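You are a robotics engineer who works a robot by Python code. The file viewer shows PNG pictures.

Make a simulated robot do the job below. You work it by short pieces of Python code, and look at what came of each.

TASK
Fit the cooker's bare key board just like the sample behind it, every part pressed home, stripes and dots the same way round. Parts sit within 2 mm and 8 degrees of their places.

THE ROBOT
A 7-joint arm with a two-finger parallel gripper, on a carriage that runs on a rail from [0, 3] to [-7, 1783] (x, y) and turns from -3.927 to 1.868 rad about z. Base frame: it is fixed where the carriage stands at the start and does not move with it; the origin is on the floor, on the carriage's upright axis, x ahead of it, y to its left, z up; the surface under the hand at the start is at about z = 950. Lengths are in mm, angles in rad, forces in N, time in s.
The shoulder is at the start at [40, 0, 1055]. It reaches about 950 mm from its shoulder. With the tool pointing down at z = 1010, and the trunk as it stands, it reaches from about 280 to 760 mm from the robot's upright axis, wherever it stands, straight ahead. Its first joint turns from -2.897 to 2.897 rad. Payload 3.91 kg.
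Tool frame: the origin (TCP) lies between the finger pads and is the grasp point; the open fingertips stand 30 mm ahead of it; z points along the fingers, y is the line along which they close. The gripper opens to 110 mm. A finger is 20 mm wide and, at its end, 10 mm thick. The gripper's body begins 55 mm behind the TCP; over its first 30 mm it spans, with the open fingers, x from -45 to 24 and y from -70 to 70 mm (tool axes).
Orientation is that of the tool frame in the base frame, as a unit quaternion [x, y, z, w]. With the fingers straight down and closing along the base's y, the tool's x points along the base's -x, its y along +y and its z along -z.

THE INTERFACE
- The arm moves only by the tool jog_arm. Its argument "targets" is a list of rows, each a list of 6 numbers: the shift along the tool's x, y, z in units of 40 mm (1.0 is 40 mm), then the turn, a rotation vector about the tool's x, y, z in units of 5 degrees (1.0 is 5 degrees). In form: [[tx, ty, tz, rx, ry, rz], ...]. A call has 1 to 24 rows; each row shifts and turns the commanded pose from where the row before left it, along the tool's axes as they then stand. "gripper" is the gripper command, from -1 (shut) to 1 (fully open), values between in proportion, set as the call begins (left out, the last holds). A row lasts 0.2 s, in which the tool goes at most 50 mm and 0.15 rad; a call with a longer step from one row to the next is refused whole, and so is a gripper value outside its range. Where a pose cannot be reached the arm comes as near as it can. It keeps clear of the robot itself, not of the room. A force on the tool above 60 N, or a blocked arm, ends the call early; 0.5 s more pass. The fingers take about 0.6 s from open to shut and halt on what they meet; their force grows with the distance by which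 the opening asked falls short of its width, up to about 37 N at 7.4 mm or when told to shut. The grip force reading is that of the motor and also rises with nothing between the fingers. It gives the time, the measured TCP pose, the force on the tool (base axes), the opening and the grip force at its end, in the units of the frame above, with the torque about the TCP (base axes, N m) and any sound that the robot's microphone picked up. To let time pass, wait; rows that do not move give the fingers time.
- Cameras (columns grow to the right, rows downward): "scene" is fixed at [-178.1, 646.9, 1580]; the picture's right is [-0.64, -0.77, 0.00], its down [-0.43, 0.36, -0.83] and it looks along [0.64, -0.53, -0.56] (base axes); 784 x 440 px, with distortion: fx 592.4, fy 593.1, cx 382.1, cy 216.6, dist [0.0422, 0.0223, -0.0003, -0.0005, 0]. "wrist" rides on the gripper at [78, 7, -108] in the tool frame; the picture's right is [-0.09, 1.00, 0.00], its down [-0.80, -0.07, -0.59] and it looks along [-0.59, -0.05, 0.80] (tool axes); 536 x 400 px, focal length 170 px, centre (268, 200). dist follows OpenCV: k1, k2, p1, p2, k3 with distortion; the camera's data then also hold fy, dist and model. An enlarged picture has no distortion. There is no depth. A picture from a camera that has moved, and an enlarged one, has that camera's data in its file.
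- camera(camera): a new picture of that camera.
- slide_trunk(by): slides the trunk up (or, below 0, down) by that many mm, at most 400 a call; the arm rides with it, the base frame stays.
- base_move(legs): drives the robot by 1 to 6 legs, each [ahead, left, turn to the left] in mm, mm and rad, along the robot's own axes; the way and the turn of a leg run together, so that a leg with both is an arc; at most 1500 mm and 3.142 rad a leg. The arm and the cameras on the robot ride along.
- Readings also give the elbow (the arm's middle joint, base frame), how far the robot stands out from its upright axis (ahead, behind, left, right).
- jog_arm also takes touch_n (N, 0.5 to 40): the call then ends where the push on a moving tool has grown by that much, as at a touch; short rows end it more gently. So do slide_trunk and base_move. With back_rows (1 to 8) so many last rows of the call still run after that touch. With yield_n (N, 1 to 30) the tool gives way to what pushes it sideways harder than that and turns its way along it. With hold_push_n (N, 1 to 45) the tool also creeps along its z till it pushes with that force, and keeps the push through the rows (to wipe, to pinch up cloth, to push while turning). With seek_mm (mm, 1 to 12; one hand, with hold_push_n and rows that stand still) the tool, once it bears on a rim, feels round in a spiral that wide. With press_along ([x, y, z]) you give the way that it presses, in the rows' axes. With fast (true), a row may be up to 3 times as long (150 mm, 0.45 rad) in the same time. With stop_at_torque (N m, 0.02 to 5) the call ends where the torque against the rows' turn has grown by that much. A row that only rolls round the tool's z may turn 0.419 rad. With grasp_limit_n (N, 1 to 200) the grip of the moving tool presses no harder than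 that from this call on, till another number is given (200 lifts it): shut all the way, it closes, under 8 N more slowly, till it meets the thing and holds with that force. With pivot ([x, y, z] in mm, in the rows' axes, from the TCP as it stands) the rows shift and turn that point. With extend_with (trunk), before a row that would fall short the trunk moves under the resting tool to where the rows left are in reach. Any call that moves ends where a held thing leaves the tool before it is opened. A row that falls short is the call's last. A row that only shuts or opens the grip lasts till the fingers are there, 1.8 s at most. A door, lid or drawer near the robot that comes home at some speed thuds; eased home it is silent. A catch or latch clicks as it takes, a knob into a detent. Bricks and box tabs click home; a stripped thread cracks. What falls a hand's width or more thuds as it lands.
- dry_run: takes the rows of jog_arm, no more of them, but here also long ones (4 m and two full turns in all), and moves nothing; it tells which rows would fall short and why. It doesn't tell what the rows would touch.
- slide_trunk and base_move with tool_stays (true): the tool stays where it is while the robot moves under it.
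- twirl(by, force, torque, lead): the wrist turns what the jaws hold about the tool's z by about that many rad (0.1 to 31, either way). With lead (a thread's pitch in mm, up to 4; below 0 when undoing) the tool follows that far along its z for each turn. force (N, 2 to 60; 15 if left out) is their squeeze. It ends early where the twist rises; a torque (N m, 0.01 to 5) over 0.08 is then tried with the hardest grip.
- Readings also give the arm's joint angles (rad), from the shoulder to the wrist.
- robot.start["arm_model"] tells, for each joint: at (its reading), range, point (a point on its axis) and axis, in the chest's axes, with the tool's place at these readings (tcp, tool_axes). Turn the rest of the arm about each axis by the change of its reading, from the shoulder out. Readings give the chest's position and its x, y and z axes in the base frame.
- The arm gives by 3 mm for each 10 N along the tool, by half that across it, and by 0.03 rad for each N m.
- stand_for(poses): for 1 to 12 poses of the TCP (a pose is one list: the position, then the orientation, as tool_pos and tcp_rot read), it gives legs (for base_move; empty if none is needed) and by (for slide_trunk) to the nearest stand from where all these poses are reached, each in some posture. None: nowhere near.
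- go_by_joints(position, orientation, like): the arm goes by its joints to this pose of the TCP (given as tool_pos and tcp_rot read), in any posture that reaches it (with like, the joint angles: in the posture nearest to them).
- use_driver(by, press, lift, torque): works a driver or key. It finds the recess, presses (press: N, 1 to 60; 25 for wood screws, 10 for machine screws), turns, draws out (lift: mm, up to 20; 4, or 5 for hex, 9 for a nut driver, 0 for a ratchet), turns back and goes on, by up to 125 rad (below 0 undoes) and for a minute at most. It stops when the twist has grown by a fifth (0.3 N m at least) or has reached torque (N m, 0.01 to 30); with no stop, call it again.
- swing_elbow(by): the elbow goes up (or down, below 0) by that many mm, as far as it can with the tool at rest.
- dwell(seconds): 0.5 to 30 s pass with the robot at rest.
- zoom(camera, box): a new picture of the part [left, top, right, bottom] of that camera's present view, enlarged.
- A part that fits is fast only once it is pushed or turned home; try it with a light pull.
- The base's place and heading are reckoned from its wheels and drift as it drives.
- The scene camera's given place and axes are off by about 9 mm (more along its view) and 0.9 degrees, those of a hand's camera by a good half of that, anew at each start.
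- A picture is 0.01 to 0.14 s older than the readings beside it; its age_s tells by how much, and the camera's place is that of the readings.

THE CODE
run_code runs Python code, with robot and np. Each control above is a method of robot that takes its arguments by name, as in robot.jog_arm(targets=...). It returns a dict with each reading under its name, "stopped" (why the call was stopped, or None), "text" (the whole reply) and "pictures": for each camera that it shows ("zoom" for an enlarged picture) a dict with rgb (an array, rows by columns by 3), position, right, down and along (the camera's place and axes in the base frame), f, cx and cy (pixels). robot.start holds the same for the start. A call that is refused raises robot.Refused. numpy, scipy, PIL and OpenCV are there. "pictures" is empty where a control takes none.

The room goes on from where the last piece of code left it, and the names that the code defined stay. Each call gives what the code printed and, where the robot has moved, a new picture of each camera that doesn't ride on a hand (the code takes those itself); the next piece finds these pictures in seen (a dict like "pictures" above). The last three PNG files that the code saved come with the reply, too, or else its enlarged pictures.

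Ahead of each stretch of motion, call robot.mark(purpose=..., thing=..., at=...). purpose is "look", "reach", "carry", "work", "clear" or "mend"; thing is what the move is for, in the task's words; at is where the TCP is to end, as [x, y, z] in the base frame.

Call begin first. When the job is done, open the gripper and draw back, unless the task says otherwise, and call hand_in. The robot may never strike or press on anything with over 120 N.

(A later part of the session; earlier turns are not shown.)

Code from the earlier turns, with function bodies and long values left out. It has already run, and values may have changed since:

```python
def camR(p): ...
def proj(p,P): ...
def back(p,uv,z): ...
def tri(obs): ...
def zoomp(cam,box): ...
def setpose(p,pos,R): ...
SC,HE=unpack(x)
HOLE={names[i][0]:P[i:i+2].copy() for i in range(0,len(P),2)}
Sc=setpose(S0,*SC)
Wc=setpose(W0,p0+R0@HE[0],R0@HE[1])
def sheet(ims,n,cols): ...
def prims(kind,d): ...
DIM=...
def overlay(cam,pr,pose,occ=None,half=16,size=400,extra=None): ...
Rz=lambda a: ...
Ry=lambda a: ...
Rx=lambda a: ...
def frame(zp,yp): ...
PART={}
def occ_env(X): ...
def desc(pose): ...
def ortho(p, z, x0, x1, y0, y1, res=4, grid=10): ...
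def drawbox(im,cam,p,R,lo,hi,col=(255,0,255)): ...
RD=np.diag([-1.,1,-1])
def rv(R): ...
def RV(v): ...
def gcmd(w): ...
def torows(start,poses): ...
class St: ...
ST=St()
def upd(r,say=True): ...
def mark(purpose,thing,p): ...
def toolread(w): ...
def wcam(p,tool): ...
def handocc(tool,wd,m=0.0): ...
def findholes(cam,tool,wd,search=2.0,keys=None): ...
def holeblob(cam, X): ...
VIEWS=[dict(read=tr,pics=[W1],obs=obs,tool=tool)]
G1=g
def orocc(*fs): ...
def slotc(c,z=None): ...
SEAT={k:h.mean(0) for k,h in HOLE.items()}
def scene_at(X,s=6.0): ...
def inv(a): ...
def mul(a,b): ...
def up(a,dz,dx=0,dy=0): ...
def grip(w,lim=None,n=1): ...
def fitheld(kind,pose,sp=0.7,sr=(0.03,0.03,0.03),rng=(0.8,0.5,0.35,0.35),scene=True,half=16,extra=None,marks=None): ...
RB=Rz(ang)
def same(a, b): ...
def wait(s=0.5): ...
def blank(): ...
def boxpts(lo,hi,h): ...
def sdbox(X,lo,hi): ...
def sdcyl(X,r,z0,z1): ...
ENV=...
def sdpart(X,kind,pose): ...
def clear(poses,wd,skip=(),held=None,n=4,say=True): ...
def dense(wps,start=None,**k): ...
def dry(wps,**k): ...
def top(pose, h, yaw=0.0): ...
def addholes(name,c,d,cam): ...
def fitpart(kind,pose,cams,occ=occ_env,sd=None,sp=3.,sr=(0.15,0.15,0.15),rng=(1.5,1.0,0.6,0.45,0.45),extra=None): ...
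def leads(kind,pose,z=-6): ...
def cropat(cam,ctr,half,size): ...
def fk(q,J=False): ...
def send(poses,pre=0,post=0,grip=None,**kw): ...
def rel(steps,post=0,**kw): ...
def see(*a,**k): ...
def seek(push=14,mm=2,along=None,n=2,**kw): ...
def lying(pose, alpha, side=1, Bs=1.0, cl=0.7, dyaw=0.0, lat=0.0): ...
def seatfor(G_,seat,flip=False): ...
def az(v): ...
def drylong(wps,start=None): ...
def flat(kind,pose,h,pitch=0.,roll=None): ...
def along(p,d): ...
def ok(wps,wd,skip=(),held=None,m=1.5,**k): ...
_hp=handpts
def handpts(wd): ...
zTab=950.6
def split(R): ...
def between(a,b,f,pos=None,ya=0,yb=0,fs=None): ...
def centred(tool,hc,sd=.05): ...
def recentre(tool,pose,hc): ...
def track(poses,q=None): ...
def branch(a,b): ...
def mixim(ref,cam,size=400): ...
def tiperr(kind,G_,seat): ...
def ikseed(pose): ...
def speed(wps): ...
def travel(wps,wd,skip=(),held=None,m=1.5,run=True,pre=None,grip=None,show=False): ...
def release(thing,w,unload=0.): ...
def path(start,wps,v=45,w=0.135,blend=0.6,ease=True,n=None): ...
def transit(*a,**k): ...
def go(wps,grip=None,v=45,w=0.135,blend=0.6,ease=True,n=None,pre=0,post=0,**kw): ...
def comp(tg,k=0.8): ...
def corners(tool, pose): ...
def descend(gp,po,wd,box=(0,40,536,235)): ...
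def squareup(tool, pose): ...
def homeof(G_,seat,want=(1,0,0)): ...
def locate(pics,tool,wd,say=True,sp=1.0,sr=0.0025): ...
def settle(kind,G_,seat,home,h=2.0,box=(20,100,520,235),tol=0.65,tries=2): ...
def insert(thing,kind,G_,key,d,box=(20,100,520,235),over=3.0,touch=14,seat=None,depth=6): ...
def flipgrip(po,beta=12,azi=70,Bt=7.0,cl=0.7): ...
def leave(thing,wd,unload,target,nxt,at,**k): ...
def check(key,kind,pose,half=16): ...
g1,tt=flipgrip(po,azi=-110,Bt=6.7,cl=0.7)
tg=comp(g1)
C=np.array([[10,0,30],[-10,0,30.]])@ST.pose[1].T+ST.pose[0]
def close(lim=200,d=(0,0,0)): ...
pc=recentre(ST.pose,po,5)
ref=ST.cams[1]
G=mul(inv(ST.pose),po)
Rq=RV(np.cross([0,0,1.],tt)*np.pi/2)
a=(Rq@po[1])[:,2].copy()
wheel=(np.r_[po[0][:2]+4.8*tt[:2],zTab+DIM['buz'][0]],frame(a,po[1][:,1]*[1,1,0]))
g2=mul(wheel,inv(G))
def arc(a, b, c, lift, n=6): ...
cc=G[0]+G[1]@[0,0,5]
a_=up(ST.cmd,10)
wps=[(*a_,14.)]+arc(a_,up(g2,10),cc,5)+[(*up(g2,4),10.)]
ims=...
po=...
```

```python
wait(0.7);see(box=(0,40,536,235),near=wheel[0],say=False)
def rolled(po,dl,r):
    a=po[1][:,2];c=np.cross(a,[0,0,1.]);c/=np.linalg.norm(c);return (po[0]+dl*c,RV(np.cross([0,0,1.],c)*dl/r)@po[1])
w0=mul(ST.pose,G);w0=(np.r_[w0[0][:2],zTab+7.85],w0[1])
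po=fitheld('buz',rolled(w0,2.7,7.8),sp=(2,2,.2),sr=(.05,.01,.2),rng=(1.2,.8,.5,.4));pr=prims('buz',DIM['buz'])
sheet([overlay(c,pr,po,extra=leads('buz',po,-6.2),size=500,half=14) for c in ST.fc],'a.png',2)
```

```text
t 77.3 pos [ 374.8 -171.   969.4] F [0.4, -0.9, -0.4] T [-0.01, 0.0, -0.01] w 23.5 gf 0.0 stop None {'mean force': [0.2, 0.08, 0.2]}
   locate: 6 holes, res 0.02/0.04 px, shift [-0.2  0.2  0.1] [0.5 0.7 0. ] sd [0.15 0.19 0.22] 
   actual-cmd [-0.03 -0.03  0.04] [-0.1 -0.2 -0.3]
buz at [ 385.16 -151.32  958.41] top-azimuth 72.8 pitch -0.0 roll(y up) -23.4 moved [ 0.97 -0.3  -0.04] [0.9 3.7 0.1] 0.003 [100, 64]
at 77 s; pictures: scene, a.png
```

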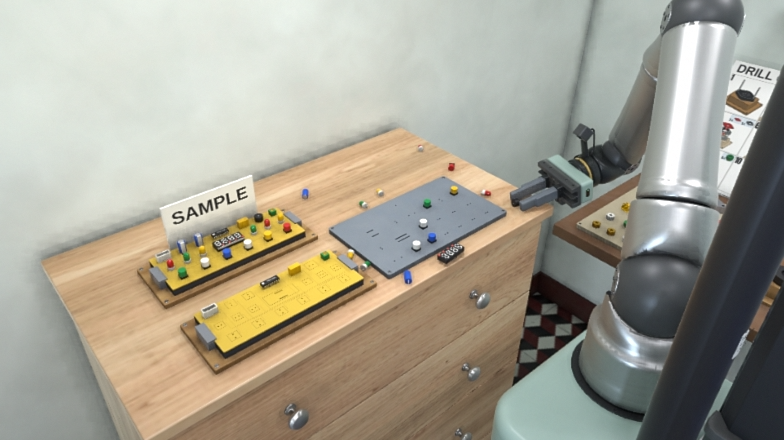

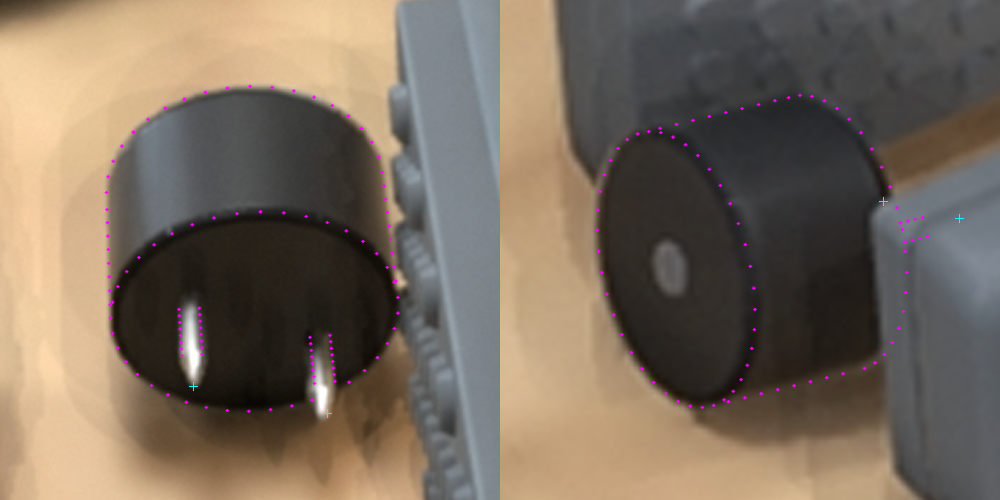

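```python
PART['buz'][1]=po;wheel=po
g3=lying(wheel,78,Bs=1.3,cl=0.6);cc=inv(ST.pose)[0]+ST.pose[1].T@(wheel[0]+5*wheel[1][:,2]);cvec=np.cross(wheel[1][:,2],[0,0,1.])
a_=(ST.cmd[0]+3.2*cvec+[0,0,2.0],ST.cmd[1]);cc[1]=0
wps=[(*a_,5.)]+arc(a_,up(g3,4),cc,5)
mark('reach','black buzzer',g3[0])
if travel(wps,23.5,m=0.3):
    see(box=(0,20,536,235),near=wheel[0]+wheel[1]@[0,0,5],say=False)
    po=fitheld('buz',wheel,sp=(2,2,.2),sr=(.05,.01,.02),rng=(1.2,.8,.5,.4));print(corners(ST.pose,po))
    sheet([overlay(c,pr,po,extra=leads('buz',po,-6.2),size=500,half=14) for c in ST.fc],'a.png',2)
```

```text
w 0.135 max joint step [0.09 0.08 0.02 0.02 0.18 0.09 0.21] end q [ 0.25  0.17  0.    2.22 -0.3   0.79  1.83]
clear: finger-buz 0.8@0, finger-table 2.7@0, finger-tray 13.9@41, body-table 15.6@0
14 rows; every row is in reach
t 80.6 pos [ 390.6 -133.   987. ] F [0.5, -0.6, 0.2] T [0.0, 0.01, -0.03] w 23.5 gf 0.2 stop None {'mean force': [-0.14, -0.32, -0.12], "joints allow a turn about the tool's z of": [1.222, -5.585]}
q [0.234, 0.171, -0.019, 2.217, -0.295, 0.785, 1.829]
   locate: 6 holes, res 0.02/0.08 px, shift [-0.7  0.7 -0.4] [ 0.2 -1.  -2.6] sd [0.04 0.05 0.13] 
   actual-cmd [ 0.58  0.32 -0.27] [-0.5 -1.5  1.2]
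buz at [ 385.77 -151.68  958.07] top-azimuth 72.0 pitch 0.6 roll(y up) -23.4 moved [ 0.61 -0.37 -0.35] [ 0.6 -0.2 -0.8] 0.003 [75, 0]
s [21.47  1.95] height [4.33 8.5 ] lateral 0.24
at 81 s; pictures: scene, a.png
```

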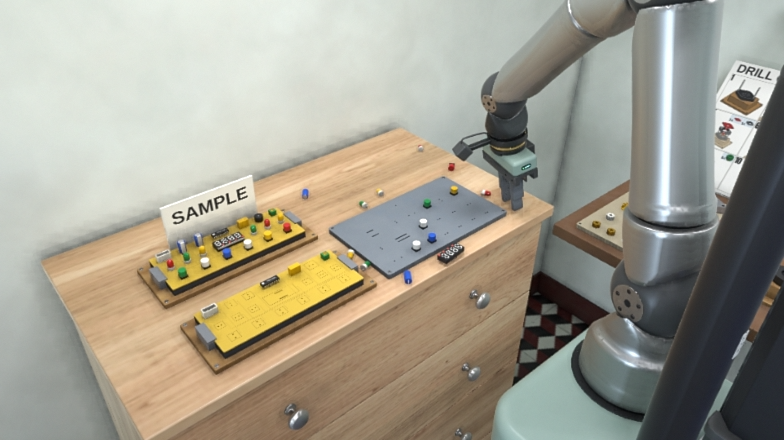

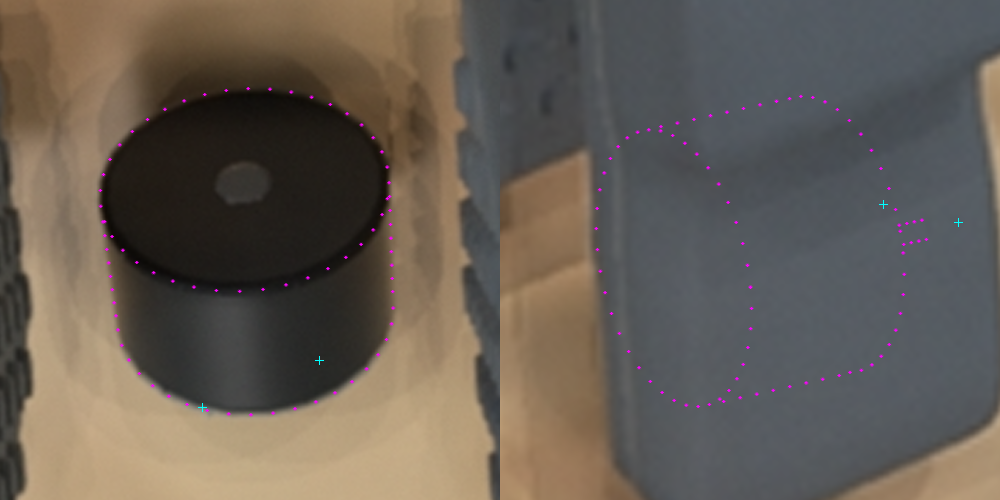

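```python
wheel=po;PART['buz'][1]=po;a=wheel[1][:,2];cvec=np.cross(a,[0,0,1.]);cvec/=np.linalg.norm(cvec);print(cvec)
mark('mend','black buzzer',g3[0])
b0=(ST.cmd[0]+[0,0,-3.7]-0.5*a*[1,1,0]-0.5*cvec,ST.cmd[1])
send([(ST.cmd[0]*.5+b0[0]*.5,b0[1]),b0],grip=17.8,post=2)
see(box=(0,20,536,235),near=wheel[0]+wheel[1]@[0,0,5],say=False)
po=fitheld('buz',wheel,sp=(2,2,.2),sr=(.05,.01,.02),rng=(1.2,.8,.5,.4),scene=False);print(corners(ST.pose,po),'shift',(po[0]-wheel[0])@cvec,ST.pose[1][:,1]@cvec);ims=ST.ims;sheet(ims,'a.png',1)
```

```text
[ 0.95096878 -0.30928689  0.        ]
t 81.5 pos [ 390.9 -136.7  983.5] F [-0.4, -0.4, -0.3] T [0.0, 0.0, -0.01] w 17.6 gf 0.1 stop None {'mean force': [-0.15, 0.0, 0.2], "joints allow a turn about the tool's z of": [1.222, -5.585]}
   locate: 6 holes, res 0.03/0.06 px, shift [-0.5  1.1 -0.2] [-0.7  0.2 -0.9] sd [0.04 0.04 0.13] 
   actual-cmd [ 0.72  0.18 -0.16] [-1.4 -0.9  2. ]
buz at [ 385.7  -151.81  957.86] top-azimuth 71.8 pitch 0.8 roll(y up) -23.4 moved [-0.07 -0.13 -0.21] [ 0.2 -0.1 -0.2] 0.001 [74]
s [20.93  1.44] height [0.74 4.93] lateral 0.56 shift -0.030631051366250227 0.999874719264317
at 82 s; pictures: scene, a.png
```

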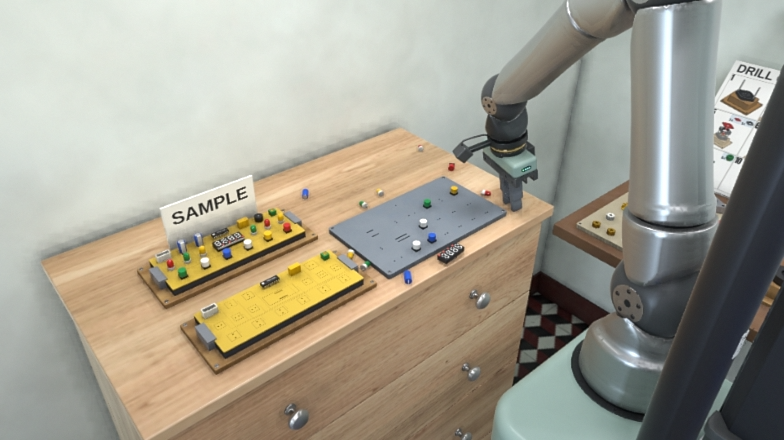

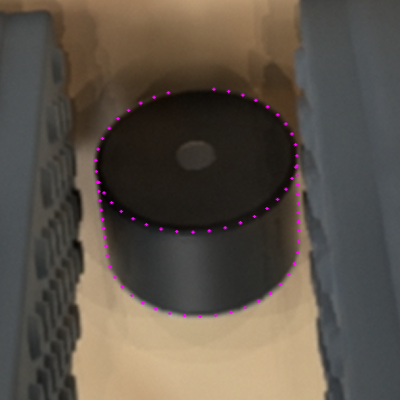

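```python
st=-cvec*1.13+[0,0,0.97];rel([st-0.1*cvec,st,st],post=2)
see(box=(0,20,536,235),near=wheel[0]+wheel[1]@[0,0,5],say=False)
p2=fitheld('buz',rolled(po,-3.2,7.8),sp=(2,2,.2),sr=(.05,.01,.02),rng=(1.2,.8,.5,.4),scene=False);print(corners(ST.pose,p2),'shift',(p2[0]-po[0])@cvec);ims=ST.ims
sheet(ims,'a.png',1)
```

```text
t 82.6 pos [ 385.7 -133.5  986.2] F [0.4, -0.2, 0.3] T [-0.01, 0.0, 0.03] w 17.6 gf 0.0 stop None {'mean force': [0.16, 0.06, -0.04], "joints allow a turn about the tool's z of": [1.222, -5.585]}
   locate: 6 holes, res 0.02/0.08 px, shift [-0.   1.5 -0.6] [-0.1  0.   0.2] sd [0.04 0.05 0.13] 
   actual-cmd [0.28 0.6  0.16] [-1.1 -0.1  1.9]
buz at [ 381.72 -150.84  957.67] top-azimuth 72.4 pitch 1.1 roll(y up) 0.1 moved [-0.94 -0.03 -0.19] [ 0.4 -0.1  0.3] 0.005 [72]
s [21.54  2.07] height [3.97 8.16] lateral 0.48 shift -4.081801268935787
at 83 s; pictures: scene, a.png
```

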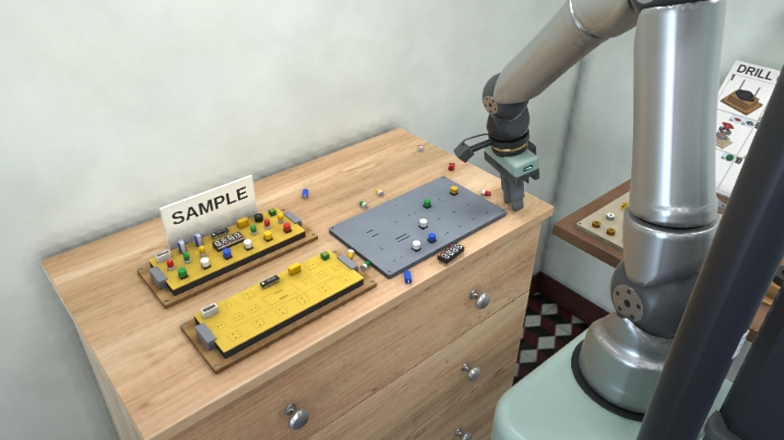

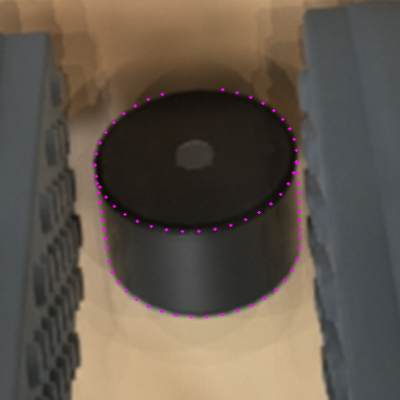

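```python
po=p2;mark('reach','black buzzer',ST.pose[0]-[0,0,1.8]);rel([(0,0,-1.8)],post=1);close(30)
see(box=(0,20,536,235),near=po[0]+po[1]@[0,0,5],say=False)
a=po[1][:,2]*[1,1,0];pc=(np.r_[po[0][:2],zTab+7.7],frame(a,ST.pose[1][:,1]*np.sign(ST.pose[1][:,1]@po[1][:,1])))
po=fitheld('buz',recentre(ST.pose,pc,5),sp=(.7,.7,.2),sr=(.02,.01,.005),rng=(.8,.5,.4),extra=centred(ST.pose,5),scene=False);ref=ST.cams[1];print(corners(ST.pose,po));sheet(ST.ims,'a.png',1)
G=mul(inv(ST.pose),po);home=homeof(G,SEAT['buz']);clear([home],15.5,skip=('buz',),n=6)
wps=transit(ST.cmd,up(home,14),zc=1050,lift=25,drop=20,n=10)
def armblock(q,X):
    _,_,pts=fk(q,True);c=SC[0];best=999
    for a,b,r in[(pts[1],pts[3],62),(pts[3],pts[5],55),(pts[5],pts[6],48)]:
        S_=a+(b-a)*np.linspace(0,1,30)[:,None];d=(X-c)/np.linalg.norm(X-c);t=np.clip((S_-c)@d,0,np.linalg.norm(X-c));best=min(best,(np.linalg.norm(S_-c-t[:,None]*d,axis=1)-r).min())
    return best
def viewq(wps,G_,kind,wd):
    Q=track([w_[:2] for w_ in wps])
    for i,(w_,q) in enumerate(zip(wps,Q)):
        p_=mul(w_[:2],G_);v=SC[0]-p_[0];v/=np.linalg.norm(v);L=leads(kind,p_,-5);blk=handocc(w_[:2],wd,1)(L[:,None]+v*np.arange(1,200,1.)[None,:,None]).any()
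        print(i,w_[0].round(0),'angle to leads %.0f'%np.degrees(np.arccos(-p_[1][:,2]@v)),'arm gap %.0f'%armblock(q,p_[0]),'hand blocks',blk)
viewq(wps,G,'buz',15)
```

```text
t 83.1 pos [ 386.7 -131.8  983.3] F [0.0, 0.5, -0.2] T [0.0, 0.0, -0.02] w 17.6 gf 0.0 stop None {"joints allow a turn about the tool's z of": [1.222, -5.585]}
t 83.8 pos [ 386.7 -131.8  983.3] F [0.9, -0.4, 0.0] T [0.01, 0.03, 0.02] w 14.8 gf 27.0 stop None {'mean force': [-0.18, 0.06, -0.28], "joints allow a turn about the tool's z of": [1.222, -5.585]}
   locate: 6 holes, res 0.02/0.06 px, shift [-0.5  1.  -0.5] [-0.2 -0.3  0.2] sd [0.04 0.05 0.13] 
   actual-cmd [ 0.36  0.53 -0.  ] [-0.8  0.1  1.8]
buz at [ 381.18 -151.22  958.23] top-azimuth 71.7 pitch 0.5 roll(y up) 0.0 moved [-0.22 -0.48 -0.07] [ 0.5 -0.2 -0.7] 0.004 [45]
s [22.03  2.52] height [2.   6.19] lateral 0.04
clear: finger-board 2.2@0, finger-film 3.1@0, finger-trim 4.4@0, body-holder 4.6@0, body-board 8.5@0, body-table 10.7@0
0 [ 386. -134. 1009.] angle to leads 121 arm gap 78 hand blocks True
1 [ 391.  -94. 1027.] angle to leads 135 arm gap 72 hand blocks True
2 [ 396.  -53. 1036.] angle to leads 144 arm gap 62 hand blocks True
3 [ 401.  -13. 1043.] angle to leads 142 arm gap 47 hand blocks False
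4 [ 406.   28. 1047.] angle to leads 134 arm gap 29 hand blocks True
5 [ 411.   68. 1050.] angle to leads 124 arm gap 7 hand blocks True
6 [ 416.  109. 1051.] angle to leads 116 arm gap -19 hand blocks True
7 [ 420.  149. 1050.] angle to leads 112 arm gap -50 hand blocks True
8 [ 425.  190. 1047.] angle to leads 112 arm gap -15 hand blocks True
9 [ 430.  230. 1041.] angle to leads 117 arm gap 14 hand blocks True
10 [ 435.  271. 1027.] angle to leads 127 arm gap 43 hand blocks True
11 [ 435.  271. 1007.] angle to leads 128 arm gap 44 hand blocks True
at 84 s; pictures: scene, a.png
```

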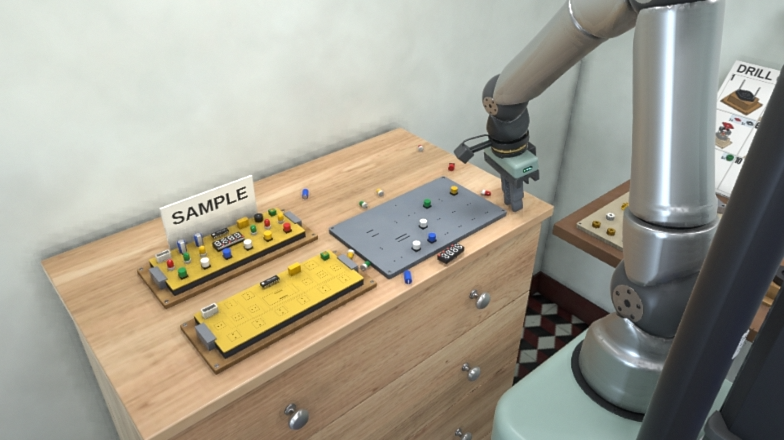

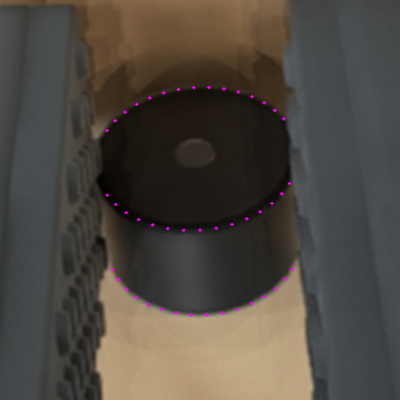

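```python
M=(np.array([445,110,1040.]),Ry(-0.15)@Rz(np.radians(90))@RD)
s0=ST.cmd;wps=[(*up(s0,25),16.)]+[between(s0,M,f,(s0[0]+(M[0]-s0[0])*f)*[1,1,0]+[0,0,1015+25*min(1,1.5*f)]) for f in(.25,.5,.75)]+[M]
viewq(wps,G,'buz',15)
mark('carry','black buzzer',home[0])
if travel(wps,15,skip=('buz',),held=('buz',G)):
    see(box=(0,40,536,235),near=mul(ST.pose,G)[0],say=False);po=mul(ST.pose,G)
    po=fitheld('buz',po,sp=.4,sr=(.03,.03,.2),rng=(1,.7,.5,.4),extra=centred(ST.pose,5))
    sheet([overlay(c,pr,po,handocc(ST.pose,15),extra=leads('buz',po,-6.2),size=500,half=14) for c in ST.fc]+[mixim(ref,ST.cams[1],500)],'a.png',3);print(mul(inv(ST.pose),po),G)
```

```text
0 [ 386. -134. 1009.] angle to leads 121 arm gap 78 hand blocks True
1 [ 401.  -73. 1024.] angle to leads 153 arm gap 74 hand blocks True
2 [ 416.  -12. 1034.] angle to leads 139 arm gap 75 hand blocks True
3 [ 430.   49. 1040.] angle to leads 102 arm gap 79 hand blocks False
4 [ 445.  110. 1040.] angle to leads 69 arm gap 82 hand blocks False
w 0.19 max joint step [0.01 0.03 0.03 0.02 0.02 0.04 0.17] end q [ 0.12  0.12  0.43  2.1  -0.14  0.79 -1.18]
clear: held-table 2.6@0, finger-table 4.8@0, finger-tray 14.4@0, held-tray 22.2@11
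21 rows; every row is in reach
t 88.7 pos [ 445.2  108.9 1039.6] F [0.4, -0.3, -0.1] T [0.0, 0.0, -0.02] w 14.8 gf 26.7 stop None {'mean force': [0.41, 0.43, 0.25], "joints allow a turn about the tool's z of": [4.189, -1.92]}
q [0.091, 0.117, 0.398, 2.105, -0.124, 0.784, -1.187]
   locate: 10 holes, res 0.04/0.13 px, shift [ 0.4 -1.4 -0.4] [ 2.  -0.8  0.1] sd [0.11 0.11 0.05] 
   actual-cmd [-0.09 -0.96  0.75] [ 5.8 -3.7 -0.1]
buz at [ 449.21  121.25 1012.96] top-azimuth -92.3 pitch 13.3 roll(y up) -5.4 moved [-0.22 -0.73  0.91] [-1.1  3.8 -0. ] 0.007 [41, 84]
(array([-12.05227353,   0.01581408,  28.19118814]), array([[-0.23753278, -0.01809767,  0.97121092],
       [-0.06441516,  0.99791914,  0.00284109],
       [-0.96924139, -0.06188585, -0.23820427]])) (array([-12.77699372,  -0.05988803,  29.12645094]), array([[-0.21864295, -0.01937132,  0.97561263],
       [-0.00014722,  0.99980358,  0.01981865],
       [-0.97580492,  0.00418958, -0.21860286]]))
at 89 s; pictures: scene, a.png
```

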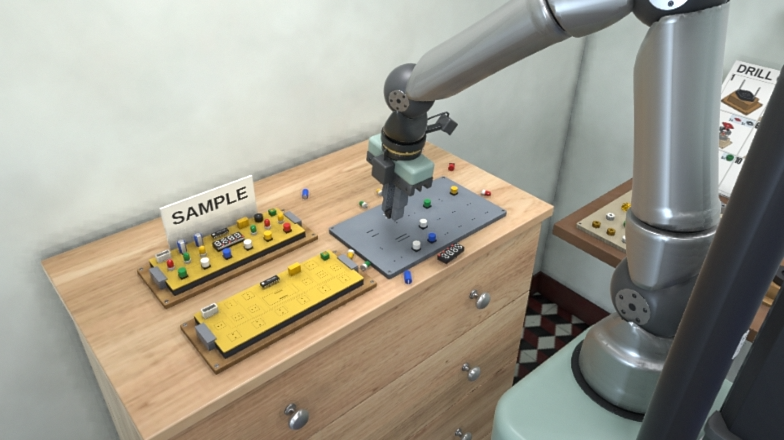

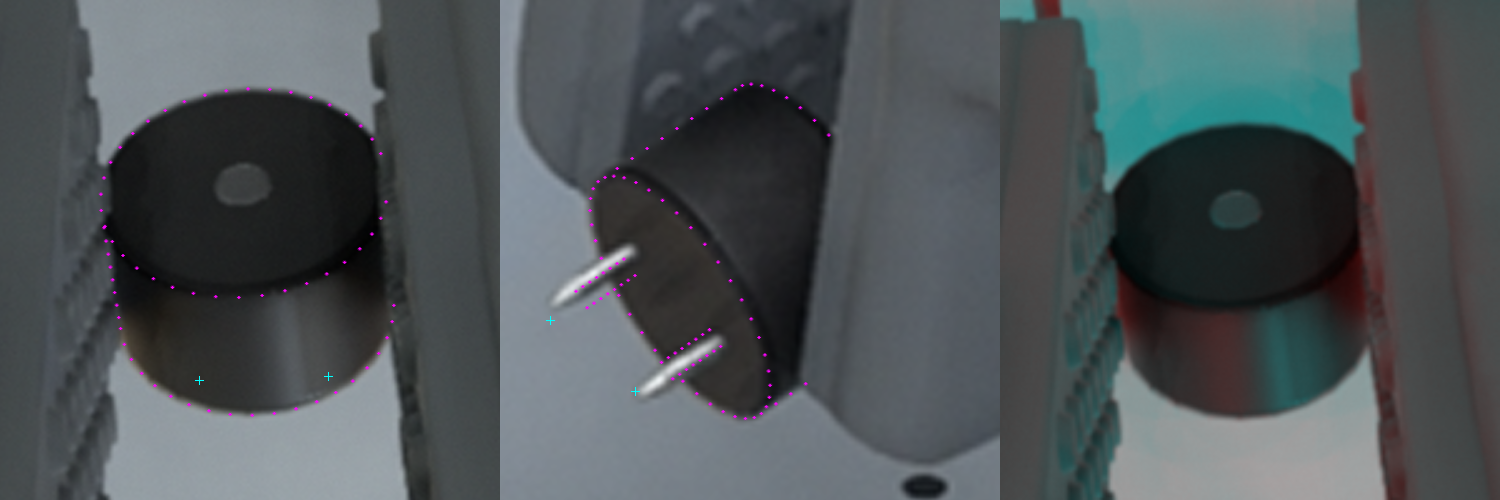

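```python
q=cropat(ST.fc[1],po[0]+po[1]@[0,0,5.],14,500);U=np.array([(134,250),(220,341),(53,305),(139,396)],float)
def lp(p_): return np.vstack([leads('buz',p_,0),leads('buz',p_,-6.2)])
best=min(((np.abs(proj(q,lp((po[0],po[1]@Rz(a_))))-U).mean(),a_) for a_ in np.radians(np.arange(-180,180,1.))));print(best[0],np.degrees(best[1]))
a_=(best[1]+np.pi/2)%np.pi-np.pi/2;p1=(po[0],po[1]@Rz(a_))
po=fitheld('buz',p1,sp=.4,sr=(.03,.03,.05),rng=(.6,.4,.35),extra=centred(ST.pose,5))
sheet([overlay(c,pr,po,handocc(ST.pose,15),extra=leads('buz',po,-6.2),size=500,half=14) for c in ST.fc],'a.png',2)
Gn=mul(inv(ST.pose),po);print(Gn[0],corners(ST.pose,po));home=homeof(Gn,SEAT['buz']);print('hand azimuth',az(home[1][:,2]));clear([home],15,skip=('buz',),n=6)
```

```text
3.4415268940652606 17.0
buz at [ 449.29  121.27 1013.03] top-azimuth -93.1 pitch 12.5 roll(y up) -19.0 moved [0.07 0.01 0.07] [ 0.9  3.3 -1.6] 0.004 [43, 88]
[-12.06669443  -0.06685624  28.13641472] s [21.06  1.59] height [60.45 60.56] lateral 0.03
hand azimuth -9.718093357284019
clear: body-holder 0.5@0, finger-board 1.3@0, finger-film 2.4@0, finger-trim 4.3@0, body-board 5.1@0, body-table 10.6@0
at 89 s; pictures: a.png
```

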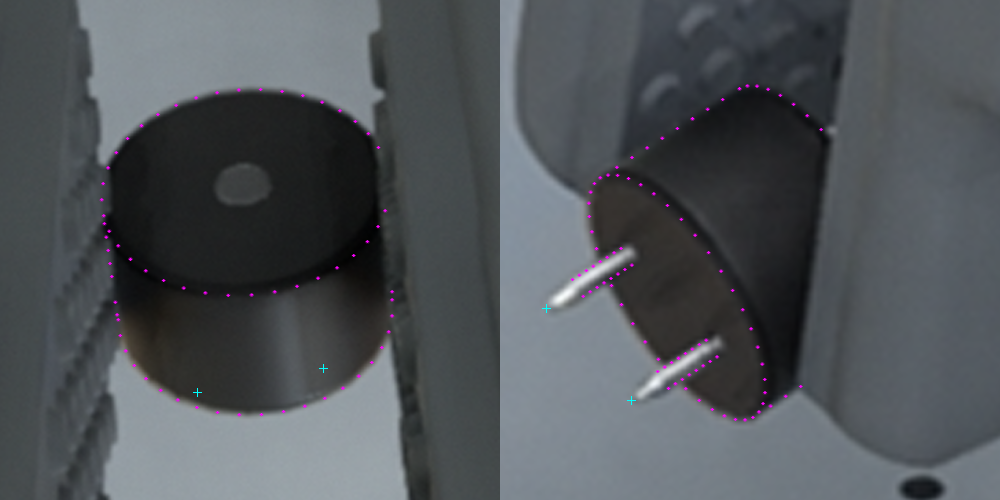

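```python
def handpts(wd):
    o=_hp(wd);o['body']=np.vstack([boxpts((-24,-56,-103),(24,56,-55),3),boxpts((-45.2,-17,-96),(-20,18.6,-60),2),boxpts((-40,-7,-60),(-26,7,-55),2),boxpts((-13,wd/2,-55),(13,wd/2+16,-40),3),boxpts((-13,-wd/2-16,-55),(13,-wd/2,-40),3)]);return o
def tweak(home,G_,yaw=0.,pitch=0.):
    p_=mul(home,G_);tip=p_[0]-3*p_[1][:,2];R=Rz(np.radians(yaw));R=RV(R@home[1][:,1]*np.sign(home[1][:,1]@np.cross([0,0,1.],home[1][:,2]))*np.radians(pitch))@R
    return (tip+R@(home[0]-tip),R@home[1])
G=Gn;ref=ST.cams[1];home=tweak(homeof(G,SEAT['buz']),G,2.5,1.5);print(home[1][:,2]);clear([home],15,skip=('buz',),n=6);clear([up(home,1)],19,skip=('buz',),n=6)
wps=transit(ST.cmd,up(home,15),zc=1040,lift=0.01,drop=20,n=6)[1:]
if travel(wps,15,skip=('buz',),held=('buz',G)):
    see(box=(20,100,520,235),near=mul(ST.pose,G)[0],say=False);po=mul(ST.pose,G);print(tiperr('buz',G,SEAT['buz']))
    sheet([overlay(ST.cams[1],pr,po,extra=np.vstack([leads('buz',po),HOLE['buz']]),half=18),mixim(ref,ST.cams[1])],'a.png',2)
```

```text
[ 0.95975341 -0.12206479 -0.25292998]
clear: finger-board 1.2@0, finger-film 2.8@0, finger-trim 4.3@0, body-holder 4.9@0, body-board 5.0@0, body-table 13.8@0
clear: finger-film 0.8@0, finger-board 2.2@0, finger-trim 2.3@0, body-board 5.3@0, body-holder 5.7@0, body-table 14.8@0
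w 0.135 max joint step [0.06 0.04 0.02 0.06 0.15 0.09 0.08] end q [-0.61  0.47  0.41  2.34 -1.96  1.33 -0.44]
clear: finger-film 4.2@53, finger-trim 7.9@53, held-board 8.7@53, body-board 11.2@53
18 rows; every row is in reach
t 92.7 pos [ 438.6  273.3 1010.2] F [0.1, -0.1, 0.5] T [-0.02, 0.01, 0.0] w 14.8 gf 27.1 stop None {'mean force': [-0.5, -0.02, -0.41], "joints allow a turn about the tool's z of": [3.84, -2.618]}
q [-0.581, 0.485, 0.445, 2.335, -1.97, 1.351, -0.442]
   locate: 16 holes, res 0.03/0.18 px, shift [0.3 0.1 0.7] [0.9 0.9 0.4] sd [0.03 0.02 0.02] 
   actual-cmd [ 1.3  -0.66  0.34] [ 0.9 -4.2 -2.5]
[ 1.32266793 -0.69052882  9.48755966]
at 93 s; pictures: scene, a.png
```

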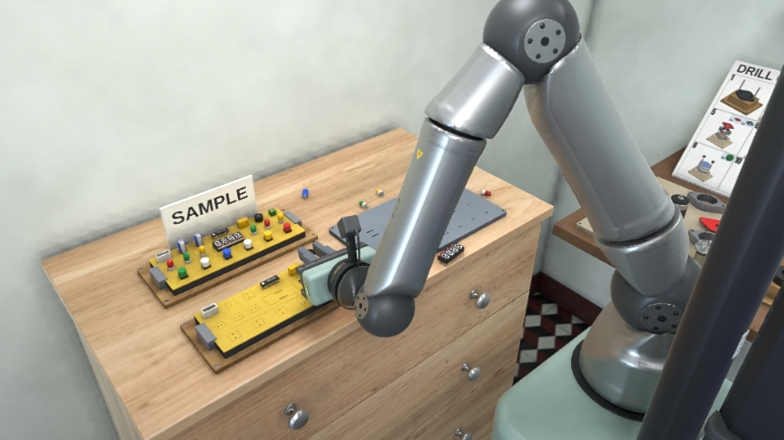

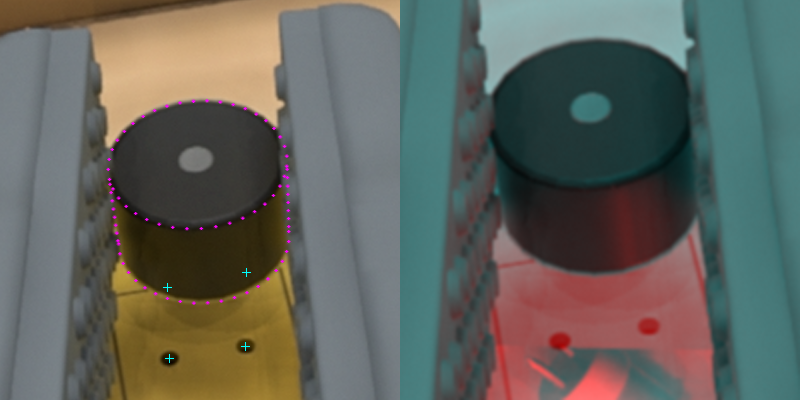

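```python
d=settle('buz',G,SEAT['buz'],home,tol=0.9)
if np.hypot(*d[:2])<0.9:
    r,po=insert('black buzzer','buz',G,'buz',d)
sheet([overlay(ST.cams[-1],pr,po,half=16),mixim(ref,ST.cams[-1])],'a.png',2)
```

```text
t 93.8 pos [436.9 274.1 999.8] F [0.5, -0.3, -0.4] T [-0.02, 0.01, -0.01] w 14.8 gf 27.1 stop None {'mean force': [0.21, 0.14, -0.43], "joints allow a turn about the tool's z of": [3.84, -2.618]}
   locate: 13 holes, res 0.04/0.14 px, shift [ 0.4 -0.   0.1] [0.3 0.5 1.1] sd [0.03 0.05 0.03] 
   actual-cmd [ 0.79 -0.58  0.04] [ 0.5 -5.4 -4. ]
  tips off [-0.25 -0.11  1.9 ]
t 95.6 pos [435.1 273.6 993.8] F [-0.7, -1.0, 8.3] T [-0.04, -0.24, -0.09] w 14.8 gf 27.5 stop None {'mean force': [0.18, -0.08, 8.46], "joints allow a turn about the tool's z of": [3.84, -2.618], 'heard': 'snap'}
   locate: 13 holes, res 0.04/0.13 px, shift [-0.3  0.3  1. ] [1.3 0.8 1.9] sd [0.03 0.04 0.03] 
   actual-cmd [ 0.67 -0.64  3.03] [ 1.4 -6.7 -2.8]
  seat off [ 0.01 -0.04  0.02] at [460.67 270.71 974.36] yaw -177.4 tilt [ 1.2 -0.2] snap
at 96 s; pictures: scene, a.png
```

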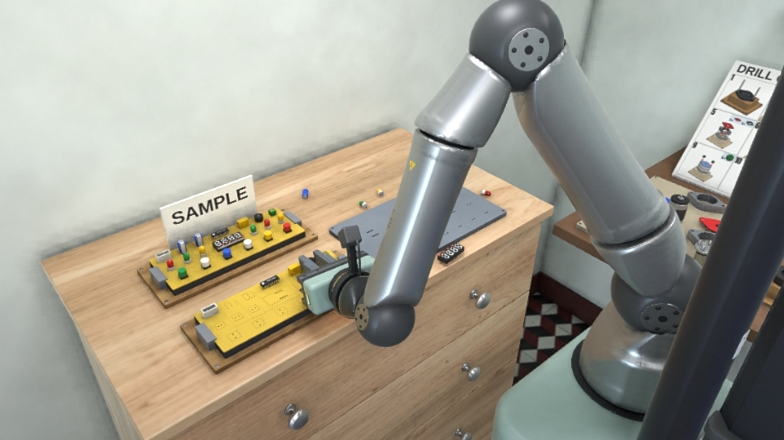

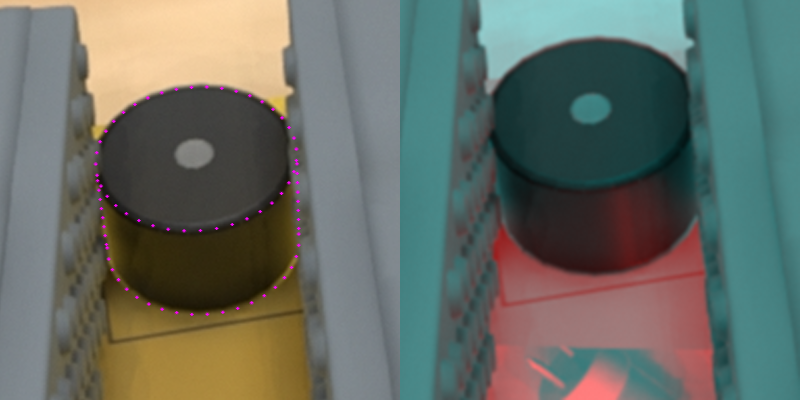

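```python
PART['buz'][1]=(SEAT['buz']+[0,0,.02],RB);ST.done.append('buz')
DIM['led']=[5.48,5.25,4.74,12.9]
def ledpose(po,pitch=-4.7):
    return flat('led',po,zTab+5.48+0.38,np.radians(pitch))
for k in('redA','redB','yelA','grnA','grnB','yelB'):
    po=ledpose(PART[k][1]);pr,po,d,e=fitpart('led',po,[Sc,Wc],sp=(1,1,.3),sr=(.03,.03,.2),rng=(.8,.5,.4,.4));PART[k][1]=po;print(k,desc(po))
for k,seats in(('redB',('L1','L5')),('redA',('L1','L5')),('yelA',('L3','L6')),('grnA',('t8',))):
    gp=lying(PART[k][1],82 if k!='grnA' else 78,Bs=6.3,cl=0.3);Gk=mul(inv(gp),PART[k][1]);print(k,'q',ikseed(gp).round(2));clear([gp],17,skip=(k,'table'))
    for s_ in seats:
        hm=homeof(Gk,SEAT[s_]) if s_!='t8' else max([mul((SEAT[s_],Rz(a_)),inv(Gk)) for a_ in(np.pi/2,-np.pi/2)],key=lambda h:h[1][0,2])
        print('  ',s_,'azimuth %.0f'%az(hm[1][:,2]),ikseed(hm).round(2),end=' ');clear([hm],13,skip=(k,))
```

```text
redA at [ 664.37 -156.62  956.3 ] top-azimuth -32.7 pitch -3.8 roll(y up) 145.7
redB at [ 454.92 -128.3   956.5 ] top-azimuth -147.6 pitch -5.0 roll(y up) -168.8
yelA at [576.19  29.16 956.54] top-azimuth -14.6 pitch -3.8 roll(y up) -167.7
grnA at [562.73  79.53 956.38] top-azimuth -1.7 pitch -4.4 roll(y up) 100.3
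grnB at [419.66 197.28 956.29] top-azimuth -71.4 pitch -4.0 roll(y up) 165.2
yelB at [466.36 186.67 956.36] top-azimuth 133.4 pitch -3.6 roll(y up) 161.3
redB q [ 0.52  0.22  0.09  2.17  0.28  0.65 -1.21]
clear: finger-tray 5.6@0, finger-ybtn 50.2@0
   L1 azimuth 11 [-0.67  0.74  0.62  2.1  -2.22  1.52 -0.55] clear: finger-clampL 3.7@0, finger-board 6.3@0, body-table 7.9@0, body-board 19.8@0
   L5 azimuth 11 [-0.41  0.54  0.56  2.57 -2.42  1.54 -0.27] clear: finger-board 6.3@0, body-table 7.9@0, finger-clampR 16.5@0, body-board 19.3@0
redA q [ 0.28  1.03  0.02  0.75  0.04  1.56 -2.84]
clear: cam-wall -5.2@0
   L1 azimuth -34 [-0.89  1.02  0.56  1.43 -1.63  1.97 -0.72] clear: finger-clampL 4.0@0, finger-board 6.3@0, body-table 7.9@0, finger-conn 14.0@0
   L5 azimuth -34 [-0.62  0.75  0.59  2.05 -1.58  1.84 -0.4 ] clear: body-board 4.3@0, finger-board 6.3@0, body-table 7.9@0, body-holder 9.5@0
yelA q [-0.01  0.68  0.02  1.41  0.05  1.25 -2.88]
clear: finger-grnA 30.3@0
   L3 azimuth 13 [-0.58  0.67  0.61  2.27 -2.28  1.51 -0.46] clear: finger-board 6.3@0, body-table 7.9@0, body-board 18.8@0, finger-holder 20.1@0
   L6 azimuth 13 [-0.35  0.52  0.54  2.64 -2.52  1.54 -0.23] clear: finger-clampR 3.7@0, finger-board 6.3@0, body-table 7.9@0, body-capB 18.7@0
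grnA q [-0.12  0.71  0.02  1.36  0.04  1.35 -2.99]
clear: finger-tray 23.5@0, finger-yelA 25.6@0
   t8 azimuth 10 [-0.13  0.45  0.42  2.8  -2.78  1.49 -0.15] clear: body-table 0.5@0, body-disp 5.5@0, finger-tray 6.3@0, finger-wbtn2 7.6@0
at 96 s; pictures: none, as the robot has not moved
```

```python
q1=setpose(zoomp('scene',[500,240,640,340]),*SC);
g=setpose(zoomp('scene',[290,190,420,265]),*SC);im=g['rgb'].copy();cp=ST.pose[0]+ST.pose[1]@HE[0]
drawbox(im,g,cp,ST.pose[1]@HE[1],(-13,-13,-30),(13,13,-6),(255,255,0))
im2=G1['rgb'].copy();tl=VIEWS[0]['tool'];drawbox(im2,G1,tl[0]+tl[1]@HE[0],tl[1]@HE[1],(-13,-13,-30),(13,13,-6),(255,255,0))
sheet([q1['rgb'],im,im2[500:900,380:784]],'a.png',3)
```

```text
at 96 s; pictures: none, as the robot has not moved
```

View /workdir/runs/start0/a.png

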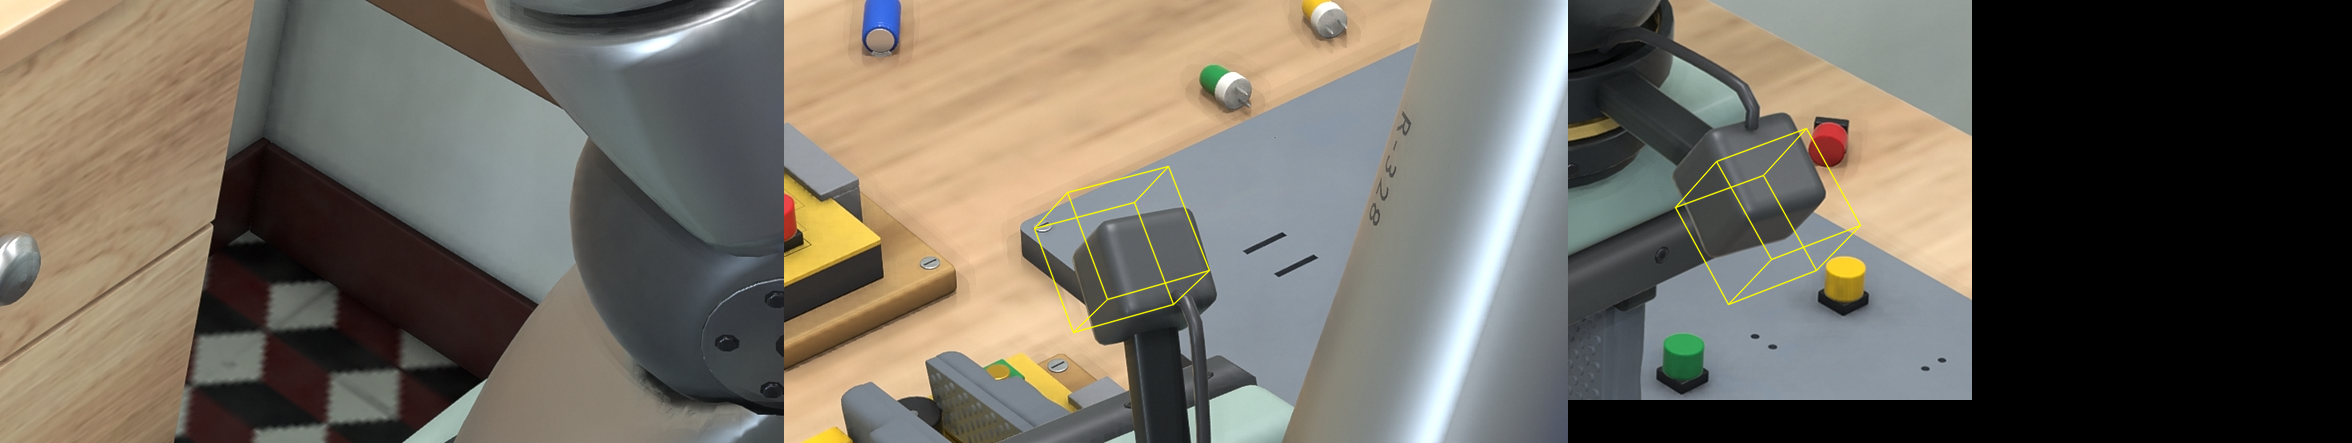

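```python
print('floor corner',back(q1,(250,232),0).round(0),back(q1,(487,378),0).round(0),back(q1,(213,255),0).round(0))
def intool(c,t): return setpose(c,t[1].T@(c['position']-t[0]),t[1].T@camR(c))
X,e=tri([(intool(g,ST.pose),(359,275)),(intool(G1,tl),(561,685))]);print('housing centre',X.round(1),e);CAMC=X
_hp2=handpts
def handpts(wd):
    o=_hp2(wd);o['cam']=boxpts((-14,-14,-14),(14,14,14),3.5)@HE[1].T+CAMC;return o
for al in(82,85):
    gp=lying(PART['redA'][1],al,Bs=6.3,cl=0.3);H=handpts(15)['cam']@gp[1].T+gp[0];print(al,'camera max x',H[:,0].max(),ikseed(gp).round(2))
gp=lying(PART['grnA'][1],78,Bs=6.3,cl=0.3);Gk=mul(inv(gp),PART['grnA'][1]);hm=homeof(Gk,SEAT['t1'],(0,1,0));print(az(hm[1][:,2]),track(path(g1,[g2,hm]),[.3,.13,.04,2.21,-.29,.83,1.81])[-1].round(2));clear([up(hm,2)],13,skip=('redB',))
```

```text
floor corner [ 794. -946.    0.] [ 552. -952.    0.] [ 795. -896.    0.]
housing centre [  84.7    7.5 -124.8] [np.float64(0.16026656168627101), np.float64(0.16026656168626394)]
82 camera max x 794.234241293078 [ 0.28  1.03  0.02  0.75  0.04  1.56 -2.84]
85 camera max x 788.2478372495054 [ 0.28  0.97  0.02  0.85  0.03  1.46 -2.84]
100.56459171232662 [0.86 0.75 0.27 1.87 0.65 1.67 0.48]
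clear: body-table 2.5@0, finger-tray 8.3@0, finger-table 18.3@0, wrist-table 22.6@0
at 96 s; pictures: none, as the robot has not moved
```

```python
ENV['wall']=((802,-900,0),(900,1500,2500))
po=PART['redB'][1];gp=lying(po,82,Bs=6.5,cl=0.3);pr=prims('led',DIM['led'])
c0=ST.cmd;ST.cmd=up(c0,3.2,0.5,-0.6);wps=transit(ST.cmd,up(gp,15),zc=1045,lift=28,drop=18);good=travel(wps,18.6,run=False,m=0.3);ST.cmd=c0
if good:
    mark('clear','black buzzer',up(c0,28)[0]);send([up(c0,3.2)],post=2,grip=18.6);mark('reach','red LED',gp[0]);w=speed(wps);go(wps,v=42,w=w,post=2,**({'fast':True} if w>0.136 else {}))
    see(box=(0,20,536,235),near=po[0]+po[1]@[0,0,6],say=False)
    oc=orocc(occ_env,handocc(ST.pose,18.6,.5));cams=[ST.cams[1],Sc,Wc];pr,po,d,e=fitpart('led',po,cams,[oc,occ_env,occ_env],sp=(1,1,.3),sr=(.03,.03,.2),rng=(.8,.5,.4,.4));print(desc(po))
    sheet([overlay(c,pr,po,extra=leads('led',po,-6.2)) for c in cams[:2]]+[check('buz','buz',PART['buz'][1])],'a.png',3)
```

```text
w 0.19 max joint step [0.08 0.04 0.04 0.06 0.19 0.11 0.09] end q [ 0.5   0.19  0.07  2.15  0.28  0.69 -1.2 ]
clear: finger-film 1.0@0, finger-buz 1.4@0, finger-trim 2.6@0, finger-board 3.8@0
21 rows; every row is in reach
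t 96.3 pos [436.3 273.5 992. ] F [0.5, -0.4, 0.7] T [0.01, 0.02, 0.03] w 18.5 gf 0.0 stop None {'mean force': [-0.19, 0.16, 0.39], "joints allow a turn about the tool's z of": [3.84, -2.618]}
t 101.0 pos [ 436.5 -140.6  997.2] F [-0.2, -1.0, 0.1] T [0.02, 0.0, 0.03] w 18.5 gf 0.0 stop None {'mean force': [-0.28, 0.28, 0.09], "joints allow a turn about the tool's z of": [4.363, -1.92]}
   locate: 16 holes, res 0.02/0.14 px, shift [-0.1 -1.  -0.1] [ 0.7 -1.5 -0.6] sd [0.05 0.06 0.09] 
   actual-cmd [ 0.07  0.37 -0.07] [ 1.  -1.5  0.1]
at [ 454.95 -128.34  956.44] top-azimuth -147.6 pitch -4.9 roll(y up) -168.5
buz seated [-0.05 -0.06  0.3 ] at [460.6  270.69 974.64] yaw 0.2 tilt [0.5 0.3]
at 101 s; pictures: scene, a.png
```

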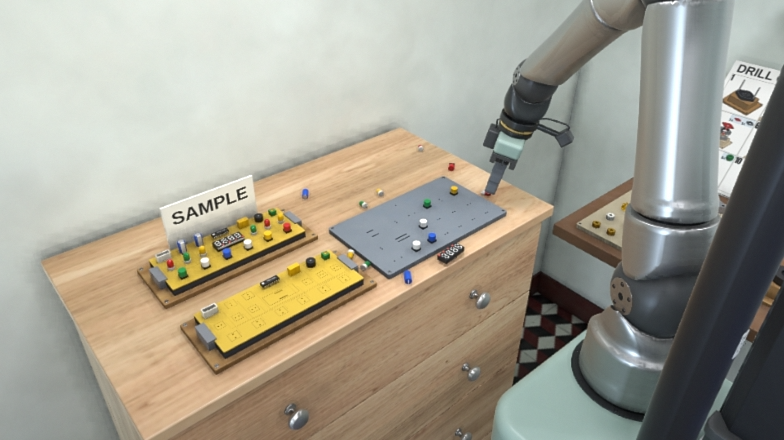

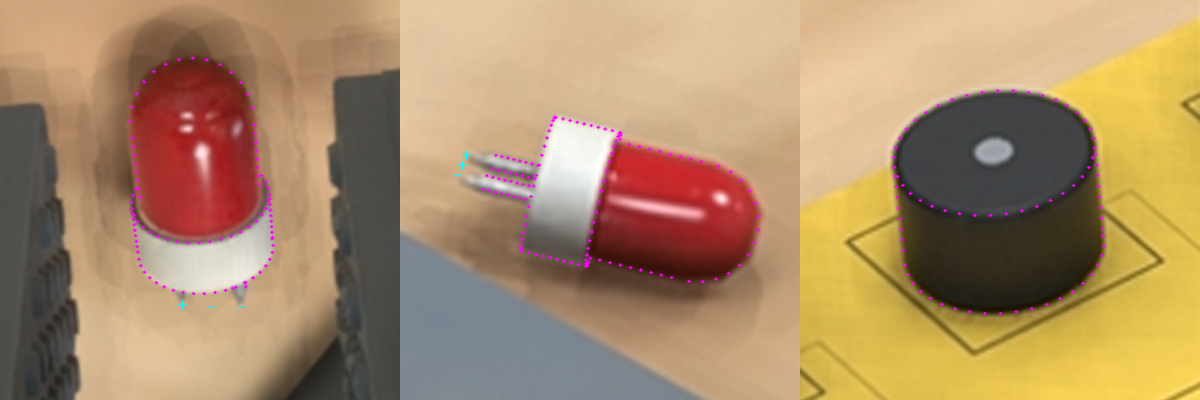

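```python
PART['redB'][1]=po;gp=lying(po,82,Bs=6.6,cl=0.4);descend(gp,po,14.5,box=(0,20,536,235))
po=fitheld('led',po,sp=(.5,.5,.1),sr=(.02,.02,.05),rng=(.6,.4,.4));print(corners(ST.pose,po));sheet(ST.ims,'a.png',2)
```

```text
t 102.1 pos [ 436.8 -139.6  981.2] F [0.2, 0.9, 0.8] T [0.05, 0.05, -0.05] w 14.6 gf 0.1 stop None {'mean force': [0.02, -0.34, 0.0], "joints allow a turn about the tool's z of": [4.887, -3.142]}
   locate: 12 holes, res 0.02/0.10 px, shift [ 0.1 -0.9  0.3] [ 0.1 -1.3 -0.5] sd [0.06 0.08 0.1 ] 
tool [ 436.86 -140.82  982.35] off aim [ 1.3  -0.17 -0.12] [ 0.002  -0.003  -0.0009]
   actual-cmd [ 1.36  0.13 -0.18] [ 2.4 -3.6 -0.8]
s [25.3  5.5] height [0.27 4.8 ] lateral 0.85
led at [ 454.91 -128.47  956.51] top-azimuth -148.0 pitch -4.3 roll(y up) -166.7 moved [-0.04 -0.14  0.06] [ 1.2  1.4 -0.3] 0.004 [94, 76]
s [25.15  5.38] height [0.27 4.8 ] lateral 0.80
at 102 s; pictures: scene, a.png
```

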